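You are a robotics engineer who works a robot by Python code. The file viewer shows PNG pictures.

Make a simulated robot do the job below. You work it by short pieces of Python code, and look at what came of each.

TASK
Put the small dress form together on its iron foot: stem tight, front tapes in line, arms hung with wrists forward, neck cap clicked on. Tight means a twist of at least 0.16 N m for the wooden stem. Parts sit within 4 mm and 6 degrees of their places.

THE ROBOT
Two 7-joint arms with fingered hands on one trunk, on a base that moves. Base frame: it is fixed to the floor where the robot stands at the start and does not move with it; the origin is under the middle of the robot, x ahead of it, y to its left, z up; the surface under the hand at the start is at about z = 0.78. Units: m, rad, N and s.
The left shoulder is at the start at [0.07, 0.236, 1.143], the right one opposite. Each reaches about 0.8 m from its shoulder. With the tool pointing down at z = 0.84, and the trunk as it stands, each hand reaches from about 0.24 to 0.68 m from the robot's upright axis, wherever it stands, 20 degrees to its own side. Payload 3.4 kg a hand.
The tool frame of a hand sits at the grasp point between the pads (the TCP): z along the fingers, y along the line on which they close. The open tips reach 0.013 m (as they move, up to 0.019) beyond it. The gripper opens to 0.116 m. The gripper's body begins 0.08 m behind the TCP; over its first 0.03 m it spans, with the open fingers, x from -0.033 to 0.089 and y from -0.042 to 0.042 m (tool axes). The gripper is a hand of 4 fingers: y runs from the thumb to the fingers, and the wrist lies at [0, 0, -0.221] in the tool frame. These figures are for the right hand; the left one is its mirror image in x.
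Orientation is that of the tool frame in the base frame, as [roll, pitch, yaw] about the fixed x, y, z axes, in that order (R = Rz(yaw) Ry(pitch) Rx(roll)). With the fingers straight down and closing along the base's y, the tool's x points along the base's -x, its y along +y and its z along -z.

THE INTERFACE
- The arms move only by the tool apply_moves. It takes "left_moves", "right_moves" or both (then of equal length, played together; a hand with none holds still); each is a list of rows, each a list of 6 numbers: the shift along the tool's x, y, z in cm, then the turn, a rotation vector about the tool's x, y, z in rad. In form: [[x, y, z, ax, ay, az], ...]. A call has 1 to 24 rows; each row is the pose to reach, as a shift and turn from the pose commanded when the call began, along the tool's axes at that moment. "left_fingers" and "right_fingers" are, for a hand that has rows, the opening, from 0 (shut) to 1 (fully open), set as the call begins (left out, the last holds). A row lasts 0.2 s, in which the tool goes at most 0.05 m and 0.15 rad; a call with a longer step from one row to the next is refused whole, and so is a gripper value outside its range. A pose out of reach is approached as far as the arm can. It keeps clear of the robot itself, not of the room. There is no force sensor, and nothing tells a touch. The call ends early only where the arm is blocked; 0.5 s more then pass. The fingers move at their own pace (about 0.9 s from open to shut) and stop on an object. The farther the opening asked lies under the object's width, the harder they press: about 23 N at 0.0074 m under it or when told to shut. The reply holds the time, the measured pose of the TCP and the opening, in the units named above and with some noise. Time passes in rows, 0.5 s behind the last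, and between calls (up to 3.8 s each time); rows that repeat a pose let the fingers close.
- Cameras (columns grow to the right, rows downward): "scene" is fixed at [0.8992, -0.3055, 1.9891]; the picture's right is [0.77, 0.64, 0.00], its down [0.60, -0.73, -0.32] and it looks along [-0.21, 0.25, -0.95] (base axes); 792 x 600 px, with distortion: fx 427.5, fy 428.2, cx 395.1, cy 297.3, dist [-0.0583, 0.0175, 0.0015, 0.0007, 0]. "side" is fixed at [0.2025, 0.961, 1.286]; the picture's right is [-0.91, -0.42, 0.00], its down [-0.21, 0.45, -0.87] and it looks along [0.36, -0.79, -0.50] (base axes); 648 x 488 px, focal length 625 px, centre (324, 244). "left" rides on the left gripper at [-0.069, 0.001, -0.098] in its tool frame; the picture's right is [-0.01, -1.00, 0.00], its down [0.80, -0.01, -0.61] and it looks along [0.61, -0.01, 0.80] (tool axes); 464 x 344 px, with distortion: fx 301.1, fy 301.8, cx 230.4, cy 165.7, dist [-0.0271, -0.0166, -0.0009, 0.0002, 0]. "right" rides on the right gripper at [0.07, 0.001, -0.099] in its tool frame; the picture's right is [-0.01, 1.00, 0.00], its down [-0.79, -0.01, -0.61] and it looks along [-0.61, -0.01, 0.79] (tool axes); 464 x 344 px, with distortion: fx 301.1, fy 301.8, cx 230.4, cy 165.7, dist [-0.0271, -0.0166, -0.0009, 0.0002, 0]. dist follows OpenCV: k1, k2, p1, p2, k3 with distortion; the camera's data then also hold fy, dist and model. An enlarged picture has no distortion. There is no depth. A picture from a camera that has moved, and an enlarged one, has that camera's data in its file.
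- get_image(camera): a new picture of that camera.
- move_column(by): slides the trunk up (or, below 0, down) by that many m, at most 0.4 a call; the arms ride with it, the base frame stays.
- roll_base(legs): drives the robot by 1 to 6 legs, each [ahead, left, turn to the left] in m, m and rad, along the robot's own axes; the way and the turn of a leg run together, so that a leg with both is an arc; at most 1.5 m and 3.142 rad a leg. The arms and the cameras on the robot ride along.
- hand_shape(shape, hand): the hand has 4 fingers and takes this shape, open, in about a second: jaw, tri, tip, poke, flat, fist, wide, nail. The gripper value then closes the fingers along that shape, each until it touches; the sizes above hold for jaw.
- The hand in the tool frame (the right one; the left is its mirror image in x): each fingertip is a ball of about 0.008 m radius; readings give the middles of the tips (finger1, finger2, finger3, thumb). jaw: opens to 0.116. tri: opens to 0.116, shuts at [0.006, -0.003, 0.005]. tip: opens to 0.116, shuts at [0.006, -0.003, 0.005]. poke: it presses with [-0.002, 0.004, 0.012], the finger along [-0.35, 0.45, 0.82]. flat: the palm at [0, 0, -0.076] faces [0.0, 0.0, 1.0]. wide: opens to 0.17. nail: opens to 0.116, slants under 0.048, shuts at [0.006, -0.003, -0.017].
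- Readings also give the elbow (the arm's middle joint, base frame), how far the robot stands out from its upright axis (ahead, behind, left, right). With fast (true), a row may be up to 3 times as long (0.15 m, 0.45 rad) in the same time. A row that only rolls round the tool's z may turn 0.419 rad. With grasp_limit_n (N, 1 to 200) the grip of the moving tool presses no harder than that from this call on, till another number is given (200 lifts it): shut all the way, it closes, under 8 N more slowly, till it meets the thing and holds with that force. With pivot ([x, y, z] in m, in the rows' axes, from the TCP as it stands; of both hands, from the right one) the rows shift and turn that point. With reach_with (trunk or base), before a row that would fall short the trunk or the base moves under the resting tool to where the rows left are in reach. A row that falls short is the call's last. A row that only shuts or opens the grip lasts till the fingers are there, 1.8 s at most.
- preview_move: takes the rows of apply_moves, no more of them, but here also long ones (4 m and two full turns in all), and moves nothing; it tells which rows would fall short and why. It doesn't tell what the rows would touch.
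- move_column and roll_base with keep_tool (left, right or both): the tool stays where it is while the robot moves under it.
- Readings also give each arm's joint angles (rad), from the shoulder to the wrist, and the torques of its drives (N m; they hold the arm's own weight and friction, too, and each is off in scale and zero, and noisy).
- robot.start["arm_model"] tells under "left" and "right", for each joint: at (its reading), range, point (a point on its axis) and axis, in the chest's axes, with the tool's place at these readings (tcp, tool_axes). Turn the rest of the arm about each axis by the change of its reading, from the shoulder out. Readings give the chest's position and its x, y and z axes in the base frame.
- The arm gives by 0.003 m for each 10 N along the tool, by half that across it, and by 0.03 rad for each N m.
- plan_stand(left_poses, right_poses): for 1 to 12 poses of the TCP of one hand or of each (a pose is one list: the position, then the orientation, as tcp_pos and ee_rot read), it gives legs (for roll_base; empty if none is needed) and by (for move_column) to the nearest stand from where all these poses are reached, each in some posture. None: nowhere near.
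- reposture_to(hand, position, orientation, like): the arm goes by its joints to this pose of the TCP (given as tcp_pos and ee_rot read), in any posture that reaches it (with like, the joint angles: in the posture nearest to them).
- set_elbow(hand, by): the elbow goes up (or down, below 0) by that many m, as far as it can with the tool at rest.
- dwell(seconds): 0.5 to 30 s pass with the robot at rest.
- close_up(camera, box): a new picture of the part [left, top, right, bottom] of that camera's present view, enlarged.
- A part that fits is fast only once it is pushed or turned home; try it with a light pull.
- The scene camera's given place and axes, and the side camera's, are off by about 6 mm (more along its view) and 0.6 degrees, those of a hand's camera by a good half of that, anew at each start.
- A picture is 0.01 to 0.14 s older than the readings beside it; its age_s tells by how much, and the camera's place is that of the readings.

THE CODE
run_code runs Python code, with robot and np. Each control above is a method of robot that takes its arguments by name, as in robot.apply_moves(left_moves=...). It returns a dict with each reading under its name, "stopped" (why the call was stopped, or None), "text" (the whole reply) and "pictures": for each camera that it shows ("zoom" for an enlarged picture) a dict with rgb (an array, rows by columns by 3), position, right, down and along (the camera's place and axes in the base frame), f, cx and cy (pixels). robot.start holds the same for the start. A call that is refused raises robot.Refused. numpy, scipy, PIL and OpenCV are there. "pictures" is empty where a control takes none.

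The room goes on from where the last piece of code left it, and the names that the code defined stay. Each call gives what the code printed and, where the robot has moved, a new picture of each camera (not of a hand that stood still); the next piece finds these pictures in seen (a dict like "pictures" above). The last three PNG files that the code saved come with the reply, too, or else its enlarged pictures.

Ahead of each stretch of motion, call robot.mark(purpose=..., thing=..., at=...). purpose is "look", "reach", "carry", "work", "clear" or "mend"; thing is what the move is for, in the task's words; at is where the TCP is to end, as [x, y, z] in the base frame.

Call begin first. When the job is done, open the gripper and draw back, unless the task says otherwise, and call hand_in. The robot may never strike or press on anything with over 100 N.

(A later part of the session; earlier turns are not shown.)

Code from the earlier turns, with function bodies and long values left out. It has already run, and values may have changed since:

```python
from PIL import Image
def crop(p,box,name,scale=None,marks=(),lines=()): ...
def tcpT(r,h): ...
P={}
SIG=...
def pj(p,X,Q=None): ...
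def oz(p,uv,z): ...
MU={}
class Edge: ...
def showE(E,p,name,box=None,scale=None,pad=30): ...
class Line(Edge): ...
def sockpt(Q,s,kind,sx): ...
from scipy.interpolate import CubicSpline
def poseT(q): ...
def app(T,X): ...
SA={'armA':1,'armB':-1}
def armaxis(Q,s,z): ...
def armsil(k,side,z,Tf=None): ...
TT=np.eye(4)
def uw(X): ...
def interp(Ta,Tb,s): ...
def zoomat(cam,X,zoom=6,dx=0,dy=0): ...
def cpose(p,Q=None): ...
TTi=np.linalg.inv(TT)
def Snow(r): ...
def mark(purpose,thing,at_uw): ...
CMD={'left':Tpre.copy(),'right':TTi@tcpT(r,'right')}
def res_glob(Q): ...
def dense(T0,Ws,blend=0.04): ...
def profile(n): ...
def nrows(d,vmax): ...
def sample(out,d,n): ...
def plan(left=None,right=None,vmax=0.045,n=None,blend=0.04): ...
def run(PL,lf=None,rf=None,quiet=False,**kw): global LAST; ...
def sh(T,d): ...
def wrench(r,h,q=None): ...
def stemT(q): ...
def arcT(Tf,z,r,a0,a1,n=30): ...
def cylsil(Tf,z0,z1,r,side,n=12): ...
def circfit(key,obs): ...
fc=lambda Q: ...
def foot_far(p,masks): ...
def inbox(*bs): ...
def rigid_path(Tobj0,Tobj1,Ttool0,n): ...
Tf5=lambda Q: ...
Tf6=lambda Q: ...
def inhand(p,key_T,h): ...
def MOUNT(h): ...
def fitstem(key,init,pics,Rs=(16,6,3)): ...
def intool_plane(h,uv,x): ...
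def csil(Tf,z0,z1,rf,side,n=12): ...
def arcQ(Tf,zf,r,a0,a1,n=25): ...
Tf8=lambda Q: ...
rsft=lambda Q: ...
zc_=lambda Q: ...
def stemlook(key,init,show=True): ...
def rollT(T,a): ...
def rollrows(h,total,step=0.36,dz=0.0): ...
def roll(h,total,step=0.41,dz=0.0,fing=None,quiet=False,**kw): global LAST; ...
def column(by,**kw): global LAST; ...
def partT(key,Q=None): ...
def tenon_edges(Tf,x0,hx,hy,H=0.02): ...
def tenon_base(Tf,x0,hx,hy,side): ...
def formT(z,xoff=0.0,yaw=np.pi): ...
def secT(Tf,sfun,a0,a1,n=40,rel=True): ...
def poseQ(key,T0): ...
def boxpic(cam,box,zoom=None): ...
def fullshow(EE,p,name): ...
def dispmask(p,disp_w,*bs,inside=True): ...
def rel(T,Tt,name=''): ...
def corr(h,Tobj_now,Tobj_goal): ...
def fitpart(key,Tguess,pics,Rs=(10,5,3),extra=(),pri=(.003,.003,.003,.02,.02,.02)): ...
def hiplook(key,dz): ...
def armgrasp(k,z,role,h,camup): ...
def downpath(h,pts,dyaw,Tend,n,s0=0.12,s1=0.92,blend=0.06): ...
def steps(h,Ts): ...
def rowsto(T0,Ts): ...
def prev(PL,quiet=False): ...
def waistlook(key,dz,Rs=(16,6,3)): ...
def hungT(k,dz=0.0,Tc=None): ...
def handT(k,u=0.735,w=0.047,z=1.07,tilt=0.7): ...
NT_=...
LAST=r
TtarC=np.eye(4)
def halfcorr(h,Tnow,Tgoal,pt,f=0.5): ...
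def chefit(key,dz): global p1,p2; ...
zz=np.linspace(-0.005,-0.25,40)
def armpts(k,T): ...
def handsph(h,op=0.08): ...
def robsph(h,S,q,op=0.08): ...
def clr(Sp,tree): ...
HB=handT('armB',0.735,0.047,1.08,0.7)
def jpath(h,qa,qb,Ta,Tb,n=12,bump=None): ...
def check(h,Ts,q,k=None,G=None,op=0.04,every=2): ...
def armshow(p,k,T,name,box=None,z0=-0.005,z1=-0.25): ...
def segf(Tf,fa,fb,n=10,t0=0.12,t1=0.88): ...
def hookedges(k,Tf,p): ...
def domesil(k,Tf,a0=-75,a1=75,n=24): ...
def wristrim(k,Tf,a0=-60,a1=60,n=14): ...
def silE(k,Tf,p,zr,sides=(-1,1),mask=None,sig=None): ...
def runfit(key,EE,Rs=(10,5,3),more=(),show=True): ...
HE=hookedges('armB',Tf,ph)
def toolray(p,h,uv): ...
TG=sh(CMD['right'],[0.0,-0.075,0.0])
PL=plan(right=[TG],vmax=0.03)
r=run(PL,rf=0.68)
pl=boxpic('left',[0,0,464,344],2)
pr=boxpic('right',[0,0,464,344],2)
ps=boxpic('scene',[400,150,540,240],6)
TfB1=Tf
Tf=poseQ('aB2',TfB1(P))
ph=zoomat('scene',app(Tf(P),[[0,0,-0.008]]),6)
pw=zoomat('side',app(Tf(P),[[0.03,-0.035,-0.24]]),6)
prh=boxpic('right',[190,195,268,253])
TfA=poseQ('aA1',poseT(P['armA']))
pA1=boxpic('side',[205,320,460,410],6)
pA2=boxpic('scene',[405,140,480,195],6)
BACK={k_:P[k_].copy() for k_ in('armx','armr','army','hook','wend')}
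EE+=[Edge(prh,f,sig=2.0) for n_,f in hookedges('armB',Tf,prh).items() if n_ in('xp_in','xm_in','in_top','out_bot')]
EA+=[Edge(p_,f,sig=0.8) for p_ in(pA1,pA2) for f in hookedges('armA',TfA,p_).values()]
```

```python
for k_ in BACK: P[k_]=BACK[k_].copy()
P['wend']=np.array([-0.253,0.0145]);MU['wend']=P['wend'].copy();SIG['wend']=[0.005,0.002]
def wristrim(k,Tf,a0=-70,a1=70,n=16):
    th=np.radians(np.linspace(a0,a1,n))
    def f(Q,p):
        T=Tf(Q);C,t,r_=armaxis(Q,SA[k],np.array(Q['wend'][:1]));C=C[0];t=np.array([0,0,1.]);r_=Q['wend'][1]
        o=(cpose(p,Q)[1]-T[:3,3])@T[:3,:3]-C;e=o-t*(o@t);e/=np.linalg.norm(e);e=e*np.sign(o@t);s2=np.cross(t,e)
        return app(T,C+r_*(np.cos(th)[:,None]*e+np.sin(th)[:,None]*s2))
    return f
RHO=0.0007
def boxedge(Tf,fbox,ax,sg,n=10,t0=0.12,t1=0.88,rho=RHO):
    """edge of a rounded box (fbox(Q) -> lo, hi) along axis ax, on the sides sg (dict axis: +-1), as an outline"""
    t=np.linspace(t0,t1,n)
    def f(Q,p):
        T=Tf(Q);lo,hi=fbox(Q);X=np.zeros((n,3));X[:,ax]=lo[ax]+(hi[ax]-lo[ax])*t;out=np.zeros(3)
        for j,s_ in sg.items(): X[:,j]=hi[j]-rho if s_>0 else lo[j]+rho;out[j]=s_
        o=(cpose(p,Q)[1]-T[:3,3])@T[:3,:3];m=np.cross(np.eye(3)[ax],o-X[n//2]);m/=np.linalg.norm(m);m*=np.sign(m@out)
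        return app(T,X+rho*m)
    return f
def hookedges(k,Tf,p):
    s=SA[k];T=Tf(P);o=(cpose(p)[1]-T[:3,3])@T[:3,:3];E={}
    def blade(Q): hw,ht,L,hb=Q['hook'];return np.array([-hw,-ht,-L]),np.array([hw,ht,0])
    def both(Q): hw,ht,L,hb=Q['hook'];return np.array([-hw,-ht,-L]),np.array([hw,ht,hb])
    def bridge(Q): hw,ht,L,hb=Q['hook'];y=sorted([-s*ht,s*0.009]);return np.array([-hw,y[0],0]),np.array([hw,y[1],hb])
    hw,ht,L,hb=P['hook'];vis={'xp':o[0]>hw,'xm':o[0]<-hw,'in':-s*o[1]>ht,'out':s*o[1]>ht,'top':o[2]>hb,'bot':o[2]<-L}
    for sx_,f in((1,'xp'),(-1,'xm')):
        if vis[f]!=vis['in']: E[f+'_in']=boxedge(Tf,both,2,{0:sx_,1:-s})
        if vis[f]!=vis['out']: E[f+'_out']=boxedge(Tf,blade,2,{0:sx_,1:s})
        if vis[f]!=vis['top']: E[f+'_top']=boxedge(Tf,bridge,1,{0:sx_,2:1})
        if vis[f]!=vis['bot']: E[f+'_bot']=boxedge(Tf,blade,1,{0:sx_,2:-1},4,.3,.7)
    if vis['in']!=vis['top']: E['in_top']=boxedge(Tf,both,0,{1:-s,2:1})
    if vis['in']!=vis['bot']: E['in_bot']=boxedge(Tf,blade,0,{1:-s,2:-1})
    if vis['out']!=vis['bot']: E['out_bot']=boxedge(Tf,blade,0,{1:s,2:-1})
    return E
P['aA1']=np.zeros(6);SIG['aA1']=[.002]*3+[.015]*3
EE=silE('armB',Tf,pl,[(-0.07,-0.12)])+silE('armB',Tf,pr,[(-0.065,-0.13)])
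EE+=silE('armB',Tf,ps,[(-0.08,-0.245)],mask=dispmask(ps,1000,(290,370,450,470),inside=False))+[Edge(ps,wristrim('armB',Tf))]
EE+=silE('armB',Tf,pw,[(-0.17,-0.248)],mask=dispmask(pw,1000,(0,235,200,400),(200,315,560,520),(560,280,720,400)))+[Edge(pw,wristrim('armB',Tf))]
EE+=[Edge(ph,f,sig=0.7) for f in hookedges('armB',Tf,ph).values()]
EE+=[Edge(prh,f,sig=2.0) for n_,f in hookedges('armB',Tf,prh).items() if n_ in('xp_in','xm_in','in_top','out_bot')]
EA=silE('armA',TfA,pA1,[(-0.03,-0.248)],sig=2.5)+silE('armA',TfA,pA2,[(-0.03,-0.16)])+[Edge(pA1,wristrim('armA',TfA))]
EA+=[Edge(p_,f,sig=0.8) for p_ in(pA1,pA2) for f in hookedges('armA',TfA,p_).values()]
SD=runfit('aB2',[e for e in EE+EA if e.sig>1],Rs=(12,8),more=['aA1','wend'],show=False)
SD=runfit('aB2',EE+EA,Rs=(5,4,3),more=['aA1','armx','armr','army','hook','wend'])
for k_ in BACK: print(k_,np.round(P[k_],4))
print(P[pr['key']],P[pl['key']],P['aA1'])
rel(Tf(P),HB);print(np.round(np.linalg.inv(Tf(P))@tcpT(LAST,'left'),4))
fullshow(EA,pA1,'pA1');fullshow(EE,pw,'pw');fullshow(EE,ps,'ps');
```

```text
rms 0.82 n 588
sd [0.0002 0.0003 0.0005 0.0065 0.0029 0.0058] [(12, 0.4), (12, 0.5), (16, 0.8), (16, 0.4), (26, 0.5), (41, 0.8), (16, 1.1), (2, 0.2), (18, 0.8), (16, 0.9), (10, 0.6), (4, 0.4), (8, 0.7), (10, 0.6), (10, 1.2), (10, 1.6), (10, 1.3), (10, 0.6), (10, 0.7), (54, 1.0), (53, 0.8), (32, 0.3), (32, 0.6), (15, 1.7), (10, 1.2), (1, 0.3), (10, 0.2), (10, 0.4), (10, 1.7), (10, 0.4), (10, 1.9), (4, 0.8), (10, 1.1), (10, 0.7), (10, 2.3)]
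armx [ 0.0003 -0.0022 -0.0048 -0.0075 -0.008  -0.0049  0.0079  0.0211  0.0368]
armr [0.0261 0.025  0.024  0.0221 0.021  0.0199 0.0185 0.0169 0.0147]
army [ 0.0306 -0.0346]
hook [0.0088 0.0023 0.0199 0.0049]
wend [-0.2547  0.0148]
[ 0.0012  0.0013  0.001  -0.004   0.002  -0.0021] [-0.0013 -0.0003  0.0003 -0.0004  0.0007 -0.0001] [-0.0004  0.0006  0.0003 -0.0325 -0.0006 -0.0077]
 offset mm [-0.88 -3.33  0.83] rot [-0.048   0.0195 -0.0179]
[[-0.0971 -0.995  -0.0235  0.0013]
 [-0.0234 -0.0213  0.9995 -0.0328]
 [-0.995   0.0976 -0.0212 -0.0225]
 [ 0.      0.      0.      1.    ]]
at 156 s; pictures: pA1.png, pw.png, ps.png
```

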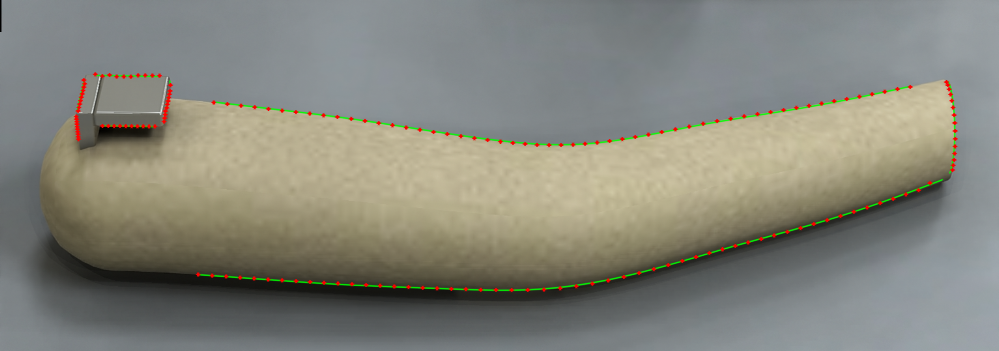

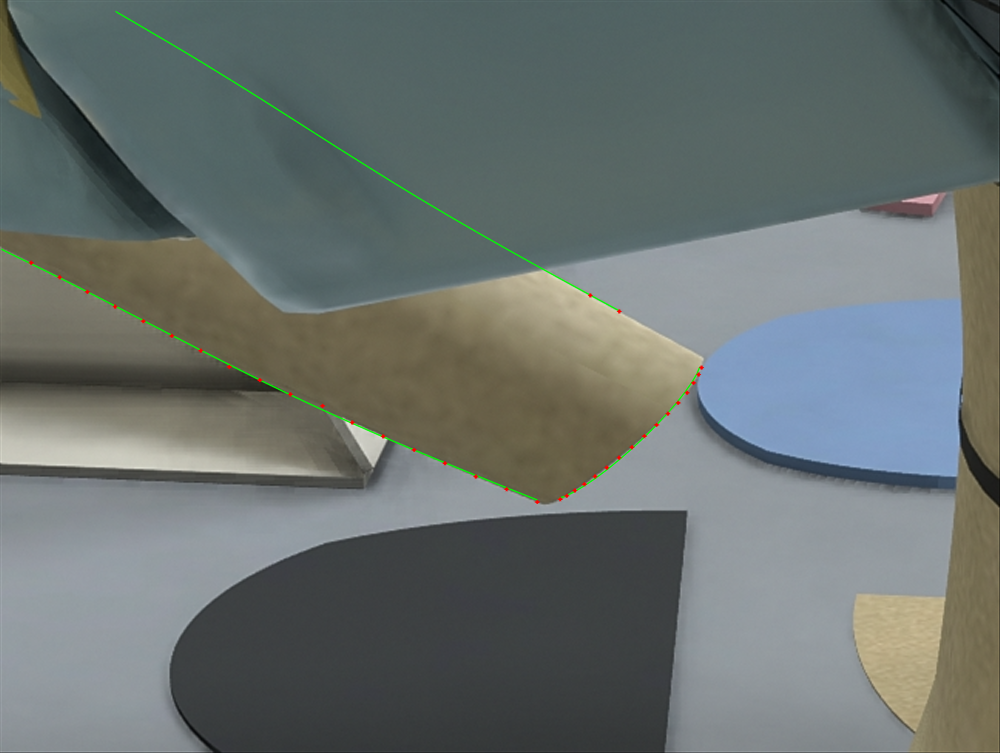

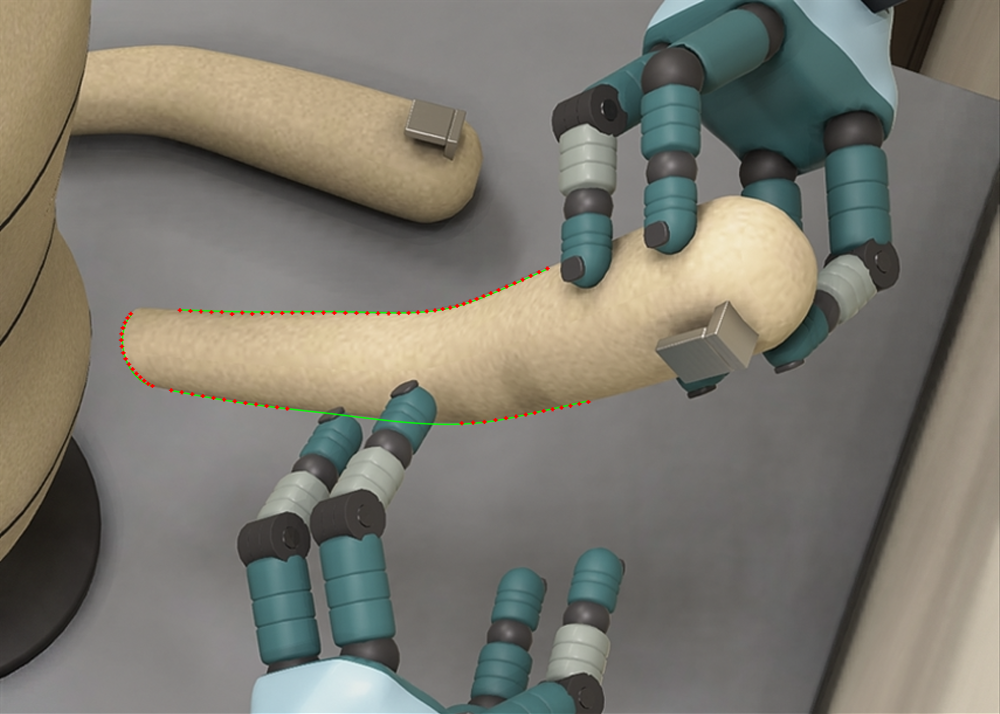

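```python
fullshow(EE,prh,'prh');uvh=pj(ph,app(Tf(P),[[0,0,-0.008]]))[0];showE(EE,ph,'ph',box=[uvh[0]-70,uvh[1]-60,uvh[0]+70,uvh[1]+50]);
c1=crop(pr,[0,0,pr['rgb'].shape[1],pr['rgb'].shape[0]],None,lines=[pj(pr,armsil('armB',s_,zz[:24],Tf)(P,pr)) for s_ in(-1,1)]);c2=crop(pl,[0,0,pl['rgb'].shape[1],pl['rgb'].shape[0]],None,lines=[pj(pl,armsil('armB',s_,zz[:24],Tf)(P,pl)) for s_ in(-1,1)])
Image.fromarray(np.concatenate([c1[:700,300:700],c2[:700,280:720]],1)).save('pm.png')
```

```text
at 156 s; pictures: prh.png, ph.png, pm.png
```

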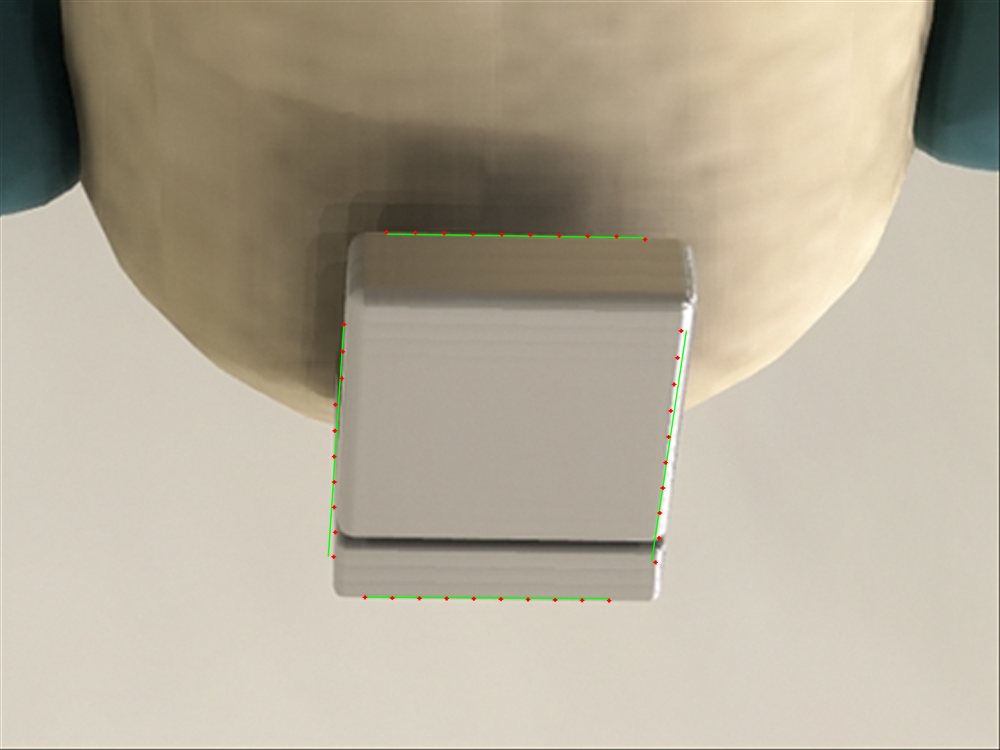

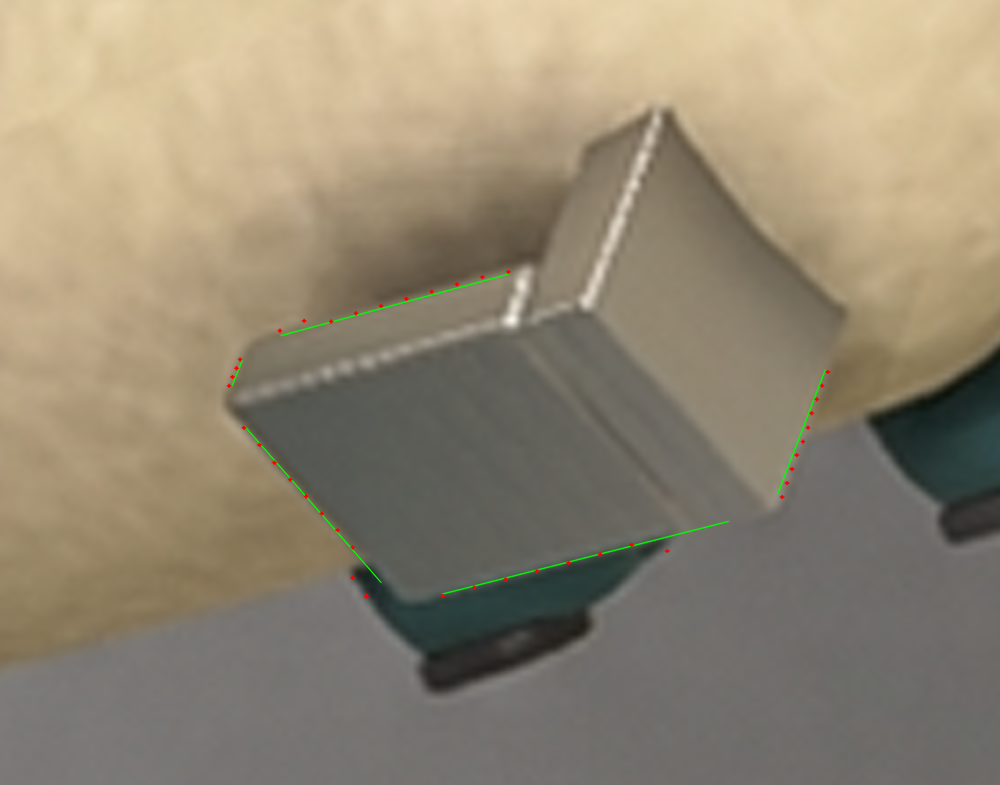

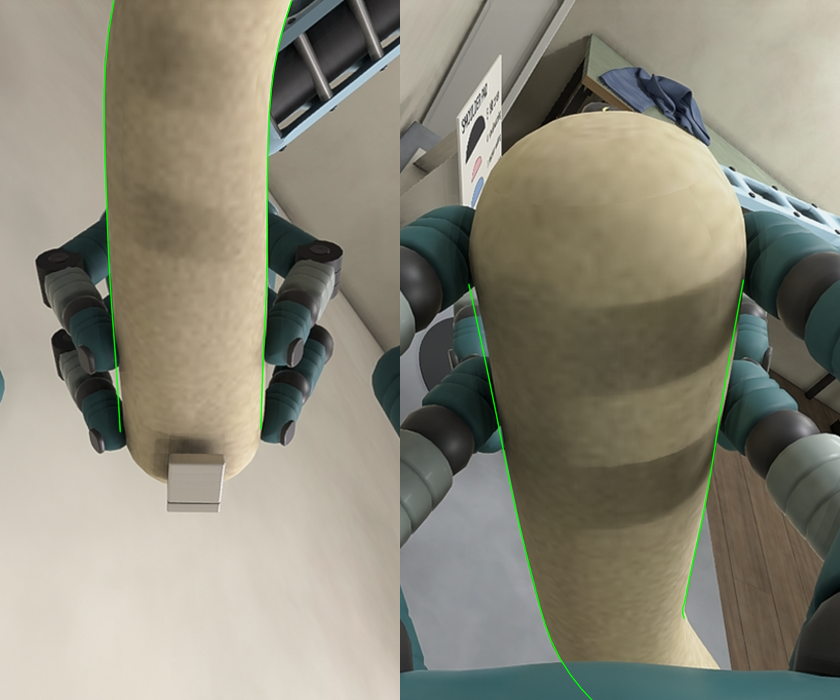

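```python
ZL=np.array([-0.255,-0.215,-0.18,-0.15,-0.125,-0.10,-0.07,-0.035,-0.003])
C_,t_,r_=armaxis(P,1,ZL)
P['lx']=C_[:,0].copy();P['lr']=r_/np.abs(t_[:,2]);P['ly']=np.array([0.038,0.034,0.031])
MU['lx']=P['lx'].copy();SIG['lx']=[0.002]*8+[0.0003];MU['lx'][-1]=0;MU['lr']=P['lr'].copy();SIG['lr']=[0.001]*9;MU['ly']=P['ly'].copy();SIG['ly']=[0.005,0.003,0.001]
def loft(Q,s,z):
    cx=CubicSpline(ZL,Q['lx'],bc_type='natural');cr=CubicSpline(ZL,Q['lr'],bc_type='natural');cy=CubicSpline([-0.255,-0.125,0],s*Q['ly'],bc_type='natural')
    return cx(z),cy(z),cr(z),cx(z,1),cy(z,1),cr(z,1)
def armsil(k,side,z,Tf=None):
    def f(Q,p):
        T=poseT(Q[k]) if Tf is None else Tf(Q);x,y,r_,dx,dy,dr=loft(Q,SA[k],z);o=(cpose(p,Q)[1]-T[:3,3])@T[:3,:3]
        dz=o[2]-z;A=o[0]-x-dx*dz;B=o[1]-y-dy*dz;ph_=np.arctan2(B,A)+side*np.arccos(np.clip((r_+dr*dz)/np.hypot(A,B),-1,1))
        return app(T,np.stack([x+r_*np.cos(ph_),y+r_*np.sin(ph_),z],1))
    return f
def wristrim(k,Tf,a0=-70,a1=70,n=16):
    th=np.radians(np.linspace(a0,a1,n))
    def f(Q,p):
        T=Tf(Q);x,y,r_=loft(Q,SA[k],Q['wend'][0])[:3];C=np.array([x,y,Q['wend'][0]]);t=np.array([0,0,1.])
        o=(cpose(p,Q)[1]-T[:3,3])@T[:3,:3]-C;e=o-t*(o@t);e/=np.linalg.norm(e);e=e*np.sign(o@t);s2=np.cross(t,e)
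        return app(T,C+r_*(np.cos(th)[:,None]*e+np.sin(th)[:,None]*s2))
    return f
class Fixed(Edge):
    """an edge read off by eye: the line through two picture points"""
    def __init__(s,p,fn,A,B,sig=1.5): Edge.__init__(s,p,fn,sig=sig);s.A=np.array(A,float);s.B=np.array(B,float)
    def meas(s,R):
        uv=pj(s.p,s.fn(P,s.p));t=(s.B-s.A)/np.linalg.norm(s.B-s.A);s.n=np.tile([t[1],-t[0]],(len(uv),1));s.m=s.A+((uv-s.A)@t)[:,None]*t;s.ok=np.ones(len(uv),bool)
k_=prh['rgb'].shape[1]/1000
HE=hookedges('armB',Tf,prh);lft='xp_in' if pj(prh,HE['xp_in'](P,prh))[:,0].mean()<pj(prh,HE['xm_in'](P,prh))[:,0].mean() else 'xm_in';rgt={'xp_in':'xm_in','xm_in':'xp_in'}[lft]
EE=silE('armB',Tf,pl,[(-0.004,-0.12)])+silE('armB',Tf,pr,[(-0.004,-0.13)])
EE+=silE('armB',Tf,ps,[(-0.004,-0.25)],mask=dispmask(ps,1000,(290,370,450,470),(550,190,710,290),(650,330,800,400),inside=False))+[Edge(ps,wristrim('armB',Tf))]
EE+=silE('armB',Tf,pw,[(-0.17,-0.253)],mask=dispmask(pw,1000,(0,235,200,400),(200,315,560,520),(560,280,720,400)))+[Edge(pw,wristrim('armB',Tf))]
EE+=[Edge(ph,f,sig=0.7) for f in hookedges('armB',Tf,ph).values()]
EE+=[Edge(prh,HE[n_],sig=1.5) for n_ in('in_top','out_bot')]+[Fixed(prh,HE[lft],np.array([346,290])*k_,np.array([334,585])*k_),Fixed(prh,HE[rgt],np.array([697,300])*k_,np.array([661,590])*k_)]
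EA=silE('armA',TfA,pA1,[(-0.004,-0.25)],sig=2.5,mask=dispmask(pA1,999,(60,60,180,140),inside=False))+silE('armA',TfA,pA2,[(-0.02,-0.16)])+[Edge(pA1,wristrim('armA',TfA))]
EA+=[Edge(p_,f,sig=1.2) for p_ in(pA1,pA2) for f in hookedges('armA',TfA,p_).values()]
SD=runfit('aB2',EE+EA,Rs=(8,5,4,3),more=['aA1','lx','lr','ly','hook','wend'])
for k_ in('lx','lr','ly','hook','wend'): print(k_,np.round(P[k_],4),np.round(SD[k_],4))
print(P[pr['key']],P[pl['key']],P['aA1'])
rel(Tf(P),HB);print(np.round(np.linalg.inv(Tf(P))@tcpT(LAST,'left'),4))
fullshow(EE,prh,'prh')
Image.fromarray(np.concatenate([fullshow(EE,pr,None)[:700,300:700],fullshow(EE,pl,None)[:700,280:720]],1)).save('pm.png')
```

```text
Traceback (most recent call last):
  File "code117", line 27, in <module>
    HE=hookedges('armB',Tf,prh);lft='xp_in' if pj(prh,HE['xp_in'](P,prh))[:,0].mean()<pj(prh,HE['xm_in'](P,prh))[:,0].mean() else 'xm_in';rgt={'xp_in':'xm_in','xm_in':'xp_in'}[lft]
                                                                                             ~~^^^^^^^^^
KeyError: 'xm_in'
at 156 s; pictures: none, as the robot has not moved
```

```python
def hbox(Q): hw,ht,L,hb=Q['hook'];return np.array([-hw,-ht,-L]),np.array([hw,ht,hb])
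for sx_,n_ in((1,'xp_in'),(-1,'xm_in')): HE[n_]=boxedge(Tf,hbox,2,{0:sx_,1:-SA['armB']})
lft='xp_in' if pj(prh,HE['xp_in'](P,prh))[:,0].mean()<pj(prh,HE['xm_in'](P,prh))[:,0].mean() else 'xm_in';rgt={'xp_in':'xm_in','xm_in':'xp_in'}[lft];print(lft)
EE=silE('armB',Tf,pl,[(-0.004,-0.12)])+silE('armB',Tf,pr,[(-0.004,-0.13)])
EE+=silE('armB',Tf,ps,[(-0.004,-0.25)],mask=dispmask(ps,1000,(290,370,450,470),(550,190,710,290),(650,330,800,400),inside=False))+[Edge(ps,wristrim('armB',Tf))]
EE+=silE('armB',Tf,pw,[(-0.17,-0.253)],mask=dispmask(pw,1000,(0,235,200,400),(200,315,560,520),(560,280,720,400)))+[Edge(pw,wristrim('armB',Tf))]
EE+=[Edge(ph,f,sig=0.7) for f in hookedges('armB',Tf,ph).values()]
EE+=[Edge(prh,HE[n_],sig=1.5) for n_ in('in_top','out_bot')]+[Fixed(prh,HE[lft],np.array([346,290])*k_,np.array([334,585])*k_),Fixed(prh,HE[rgt],np.array([696,300])*k_,np.array([661,590])*k_)]
EA=silE('armA',TfA,pA1,[(-0.004,-0.25)],sig=2.5,mask=dispmask(pA1,999,(60,60,180,140),inside=False))+silE('armA',TfA,pA2,[(-0.02,-0.16)])+[Edge(pA1,wristrim('armA',TfA))]
EA+=[Edge(p_,f,sig=1.2) for p_ in(pA1,pA2) for f in hookedges('armA',TfA,p_).values()]
SD=runfit('aB2',EE+EA,Rs=(8,5,4,3),more=['aA1','lx','lr','ly','hook','wend'])
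for n_ in('lx','lr','ly','hook','wend'): print(n_,np.round(P[n_],4),np.round(SD[n_],4))
print(P[pr['key']],P[pl['key']],P['aA1'])
rel(Tf(P),HB);print(np.round(np.linalg.inv(Tf(P))@tcpT(LAST,'left'),4))
fullshow(EE,prh,'prh')
Image.fromarray(np.concatenate([fullshow(EE,pr,None)[:700,300:700],fullshow(EE,pl,None)[:700,280:720]],1)).save('pm.png')
```

```text
xm_in
rms 0.62 n 676
sd [0.0002 0.0002 0.0004 0.0061 0.0037 0.0059] [(28, 0.6), (26, 0.6), (31, 0.8), (29, 0.7), (43, 0.9), (34, 0.4), (16, 1.3), (18, 0.7), (5, 1.8), (16, 0.8), (10, 0.4), (4, 1.0), (8, 0.7), (10, 0.7), (8, 0.4), (10, 0.5), (10, 0.5), (10, 0.6), (10, 0.8), (61, 0.9), (56, 1.1), (35, 0.4), (35, 0.3), (16, 1.3), (10, 1.2), (4, 0.7), (10, 0.2), (10, 0.1), (10, 2.1), (8, 1.6), (10, 2.5), (4, 1.7), (10, 0.3), (10, 0.4), (10, 0.6)]
lx [ 0.039   0.0205  0.0072 -0.0042 -0.0082 -0.0072 -0.005  -0.0019  0.0002] [0.0008 0.0007 0.0006 0.0005 0.0004 0.0003 0.0003 0.0002 0.0002]
lr [0.0156 0.0175 0.0191 0.0201 0.021  0.0224 0.024  0.025  0.0258] [0.0001 0.0001 0.0001 0.0001 0.0001 0.0001 0.0001 0.0001 0.0002]
ly [0.0404 0.0351 0.0303] [0.0013 0.0006 0.0002]
hook [0.0089 0.0025 0.0194 0.0048] [0.     0.0001 0.0003 0.0003]
wend [-0.2551  0.0145] [0.0004 0.002 ]
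[ 0.0013  0.0034  0.0014 -0.0069  0.0012 -0.0015] [-0.0007 -0.0004  0.0012  0.      0.0012 -0.0012] [ 0.0002  0.0002 -0.0003 -0.0093  0.0148 -0.0022]
 offset mm [-0.98 -4.22  2.03] rot [-0.0353  0.0118 -0.0082]
[[-0.0897 -0.9959 -0.0078  0.0002]
 [-0.0184 -0.0061  0.9998 -0.0337]
 [-0.9958  0.0898 -0.0178 -0.0234]
 [ 0.      0.      0.      1.    ]]
at 156 s; pictures: prh.png, pm.png
```

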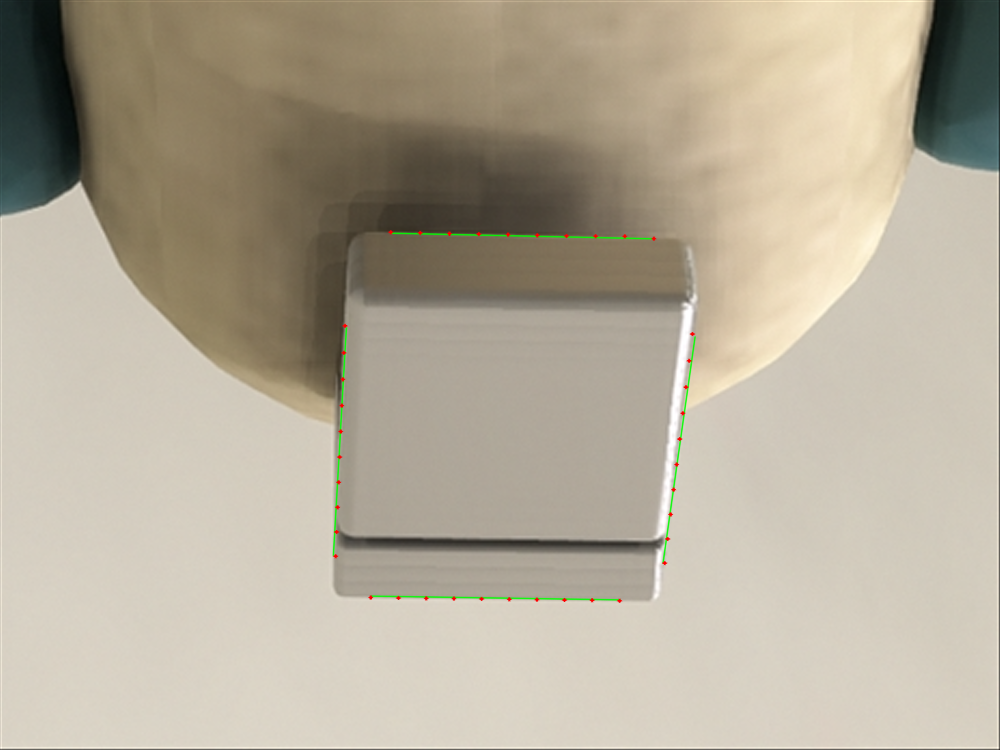

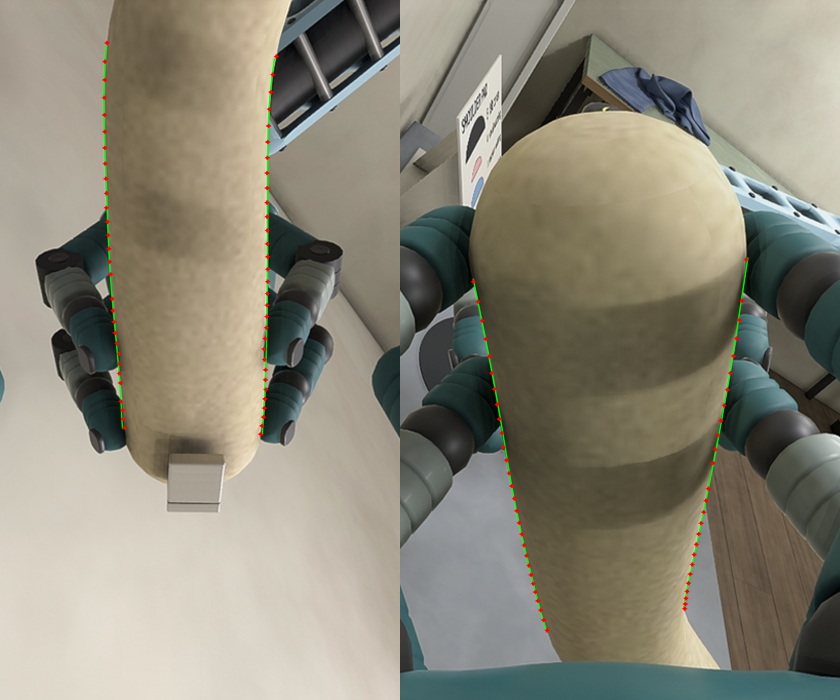

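```python
TA0=TfA(P).copy();TB_now=TTi@Tf(P);GL=np.linalg.inv(TB_now)@CMD['left'];print(np.round(GL,4))
pc=boxpic('scene',[340,100,472,200])
TfC,EC=fitpart('cheF',TtarC,[(pc,[(Edge,NT_,-180,180,None),(Line,P['cheR'],-70,75,None)])],Rs=(8,5,3),pri=(.001,.001,.0003,.003,.003,.02))
rel(TfC(P),TtarC);T=TfC(P)
def sockmarks(p,T,s): return pj(p,app(T,np.array([sockpt(P,s,k,s_) for k in('ot','ob','si','so') for s_ in(-1,1)])))
uv=sockmarks(pc,T,-1).mean(0);uv2=sockmarks(pc,T,1).mean(0)
fullshow(EC,pc,'pc')
crop(pc,[uv[0]-60,uv[1]-60,uv[0]+60,uv[1]+45],'p2',marks=[sockmarks(pc,T,-1)]);crop(pc,[uv2[0]-60,uv2[1]-55,uv2[0]+60,uv2[1]+55],'p3',marks=[sockmarks(pc,T,1)]);
```

```text
[[-0.087  -0.9962 -0.009  -0.0009]
 [-0.022  -0.0072  0.9997 -0.0332]
 [-0.996   0.0871 -0.0212 -0.0241]
 [ 0.      0.      0.      1.    ]]
rms 0.12 n 125
sd [0.0002 0.0002 0.0003 0.0018 0.0018 0.0093] [(90, 0.11), (29, 0.13)]
 offset mm [-0.39 -0.64 -0.04] rot [ 0.0003 -0.0015  0.0094]
at 156 s; pictures: pc.png, p2.png, p3.png
```

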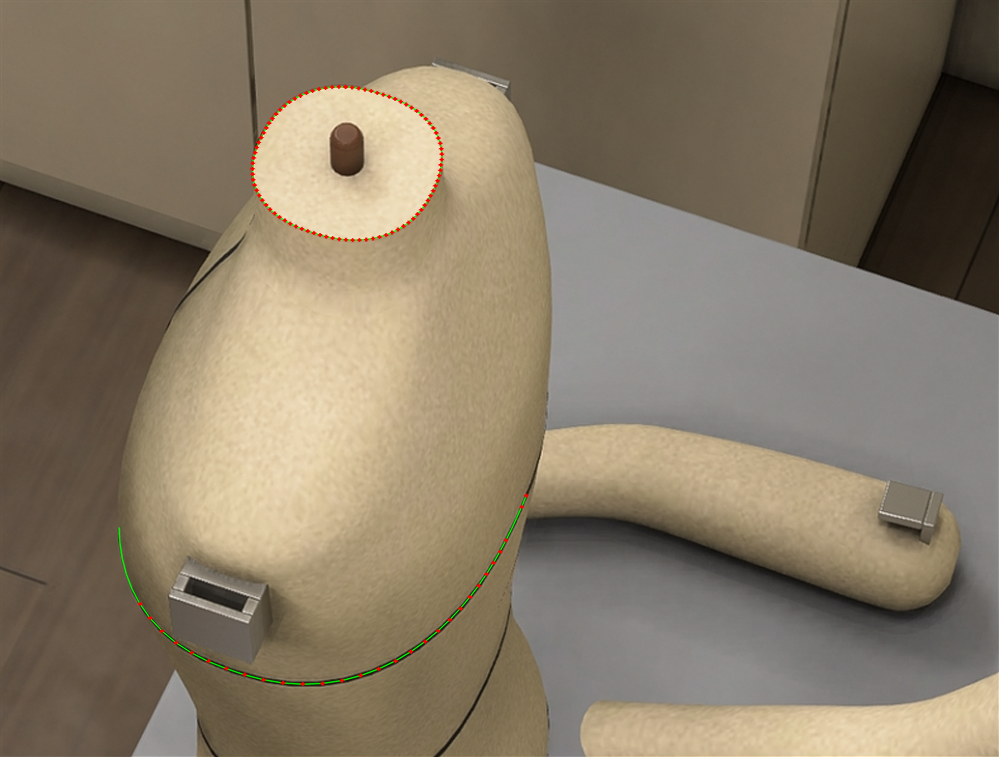

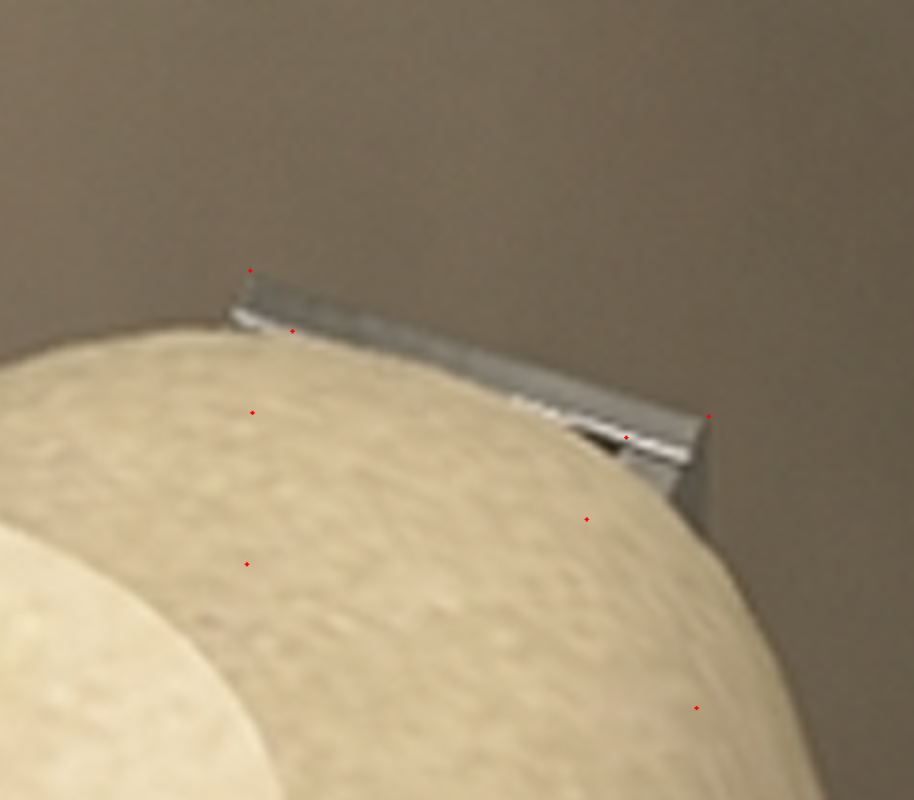

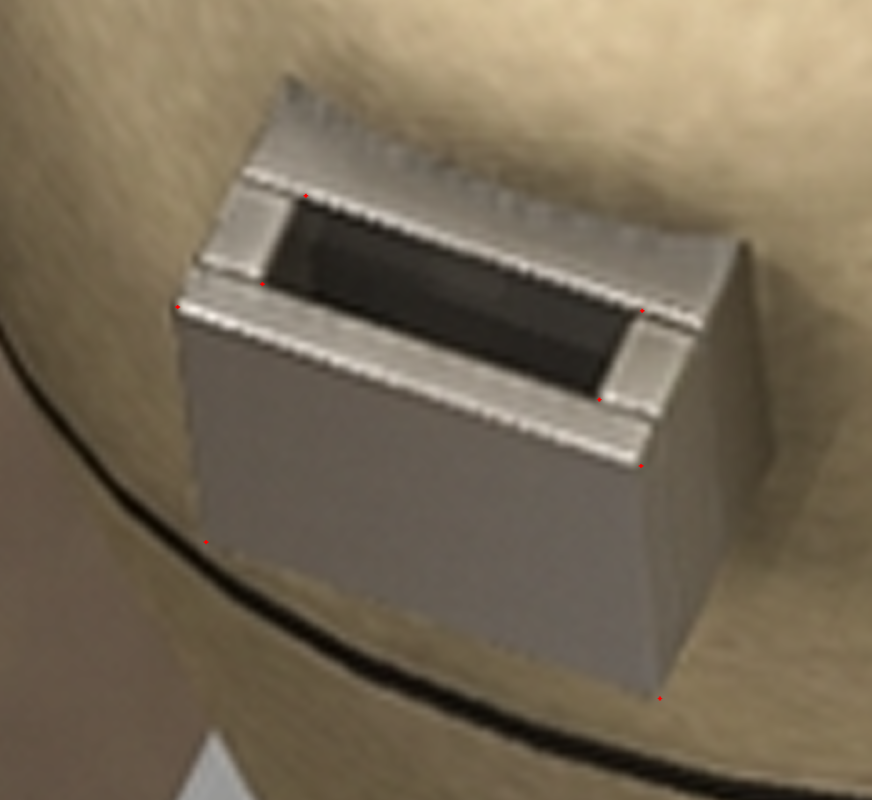

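```python
TC=TTi@TfC(P)
sc0=dict(robot.get_image(camera='scene')['pictures']['scene'],cam='scene')
Xf=uw(oz(sc0,(451,134),0.0));print('cabinet foot',np.round(Xf,2))
for z_ in(0.7,0.8,0.9,1.0): print(z_,np.round(pj(sc0,app(TT,[Xf[0],Xf[1],z_])),0))
def armpts(k,T):
    z_=np.linspace(-0.003,-0.255,30);x,y,r_=loft(P,SA[k],z_)[:3];return app(T,np.stack([x,y,z_],1)),r_
S=Snow(LAST);Si=np.linalg.inv(S);ql=np.array(LAST['left_joint angles'])
THV=sh(hungT('armB',0.030,TC),[0,0.004,0])@GL
Wa=interp(CMD['left'],THV,0.25);Wa[:3,3]=[0.72,0.20,1.16]
Wb=interp(CMD['left'],THV,0.85);Wb[:3,3]=[0.535,0.225,1.18]
PL=plan(left=[Wa,Wb,THV],vmax=0.04,blend=0.08);print(len(PL['left']),steps('left',PL['left']),THV[:3,3])
check('left',PL['left'],ql,'armB',GL,op=0.044,every=1)
ok=prev(PL)
```

```text
cabinet foot [ 0.44  1.12 -0.  ]
0.7 [[472.  23.]]
0.8 [[476.   0.]]
0.9 [[480. -25.]]
1.0 [[486. -53.]]
12 (np.float64(0.04), np.float64(0.091)) [0.4935 0.1887 1.1746]
0 [0.772 0.056 1.143] [ 0.86  0.35 -0.83  0.97  2.4  -1.2   0.53] [0.144, 22.0, 0.062, 0.302] [0.03, 29.0, 0.09, 0.198] 
1 [0.761 0.087 1.147] [ 0.81  0.45 -0.8   1.07  2.42 -1.22  0.53] [0.142, 10.0, 0.073, 0.306] [0.029, 29.0, 0.101, 0.195] 
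2 [0.748 0.124 1.151] [ 0.76  0.55 -0.76  1.17  2.44 -1.25  0.5 ] [0.14, 9.0, 0.086, 0.311] [0.037, 29.0, 0.115, 0.193] 
3 [0.73  0.159 1.156] [ 0.7   0.66 -0.71  1.26  2.47 -1.27  0.46] [0.138, 9.0, 0.103, 0.317] [0.053, 29.0, 0.134, 0.189] 
4 [0.703 0.187 1.161] [ 0.59  0.78 -0.65  1.4   2.51 -1.27  0.4 ] [0.126, 8.0, 0.13, 0.322] [0.068, 29.0, 0.162, 0.183] 
5 [0.668 0.205 1.165] [ 0.42  0.88 -0.51  1.57  2.51 -1.26  0.34] [0.108, 8.0, 0.165, 0.328] [0.076, 29.0, 0.199, 0.176] 
6 [0.629 0.212 1.17 ] [ 0.21  0.95 -0.35  1.75  2.51 -1.23  0.27] [0.087, 8.0, 0.205, 0.332] [0.077, 29.0, 0.239, 0.17] 
7 [0.59  0.218 1.174] [-0.04  0.99 -0.15  1.91  2.51 -1.21  0.18] [0.066, 8.0, 0.245, 0.336] [0.073, 6.0, 0.28, 0.165] 
8 [0.551 0.222 1.178] [-0.31  1.    0.08  2.06  2.51 -1.2   0.09] [0.051, 8.0, 0.286, 0.343] [0.051, 3.0, 0.321, 0.162] 
9 [0.517 0.209 1.178] [-0.51  0.97  0.21  2.2   2.48 -1.16 -0.  ] [0.037, 8.0, 0.32, 0.344] [0.025, 3.0, 0.357, 0.156] 
10 [0.5   0.194 1.175] [-0.58  0.94  0.22  2.27  2.43 -1.13 -0.04] [0.024, 8.0, 0.336, 0.342] [0.01, 3.0, 0.373, 0.152] 
11 [0.494 0.189 1.175] [-0.61  0.92  0.23  2.3   2.41 -1.12 -0.05] [0.021, 8.0, 0.343, 0.341] [0.004, 3.0, 0.378, 0.15] 
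every row is in reach
at 156 s; pictures: scene, side
```

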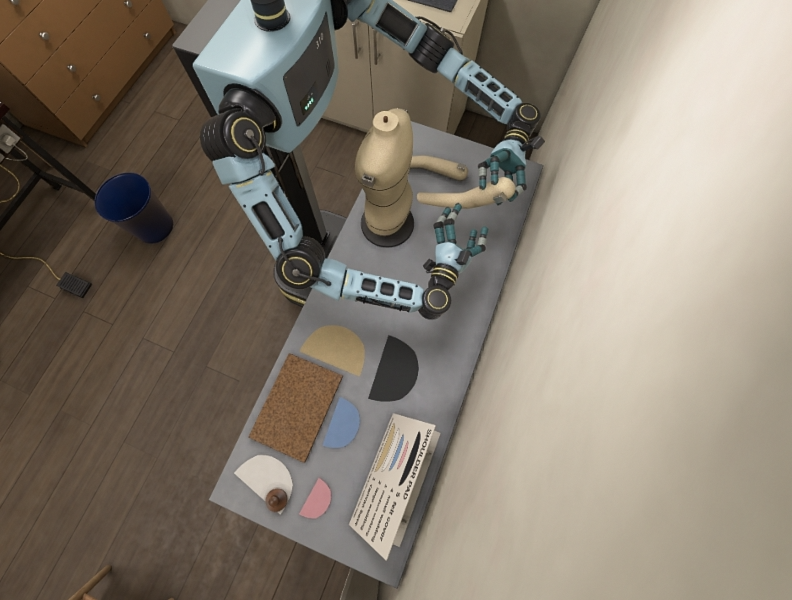

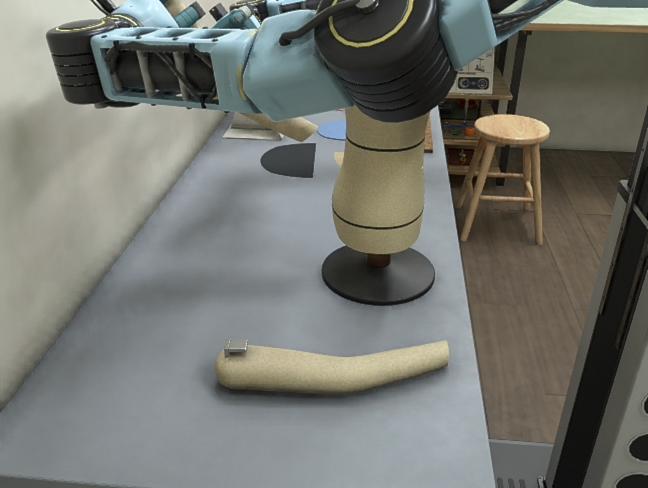

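```python
PL=plan(left=[Wa,Wb,THV],vmax=0.034,blend=0.08)
HUB=hungT('armB',0,TC)
mark("carry","arm (the form's right arm)",(HUB@GL)[:3,3])
r=run(PL)
Tg=TT@CMD['left']@np.linalg.inv(GL)
ph=zoomat('scene',app(Tg,[[0,0,-0.008]]),6);pw=boxpic('side',[320,0,450,215],5);pl=boxpic('left',[0,0,464,344],2)
uvh=pj(ph,app(Tg,[[0,0,-0.008]]))[0]
armshow(ph,'armB',Tg,'ph',box=[uvh[0]-130,uvh[1]-130,uvh[0]+150,uvh[1]+110],z1=-0.05);armshow(pw,'armB',Tg,'pw');armshow(pl,'armB',Tg,'pl',z1=-0.12);
```

```text
NOTE ["left joints allow a turn about the tool's z of: [3.316, -3.316]"]
left uwz [0.4946 0.1889 1.1762] z [ 0.018 -1.    -0.022] y [0.996 0.016 0.09 ] w 0.0436 q [-0.59, 0.902, 0.223, 2.297, 2.388, -1.126, -0.033] tq [2.55, 5.6, 3.84, 3.6, 0.78, 0.06, -0.03]
right uwz [ 0.7339 -0.0292  1.0834] z [0.004 1.    0.001] y [-0.804  0.003  0.595] w 0.0776 q [0.634, 0.518, -0.656, 1.038, 2.365, -1.358, -2.674] tq [11.94, 2.74, 3.79, 4.63, 0.93, -0.12, 0.01]
t 160.1 stopped None chest [0.205 0.062 1.339] hd 0.0001
left meas-cmd mm [1.1 0.1 1.6] rot [ 0.0008 -0.0013  0.0037]
at 160 s; pictures: scene, left, side, ph.png, pw.png, pl.png
```

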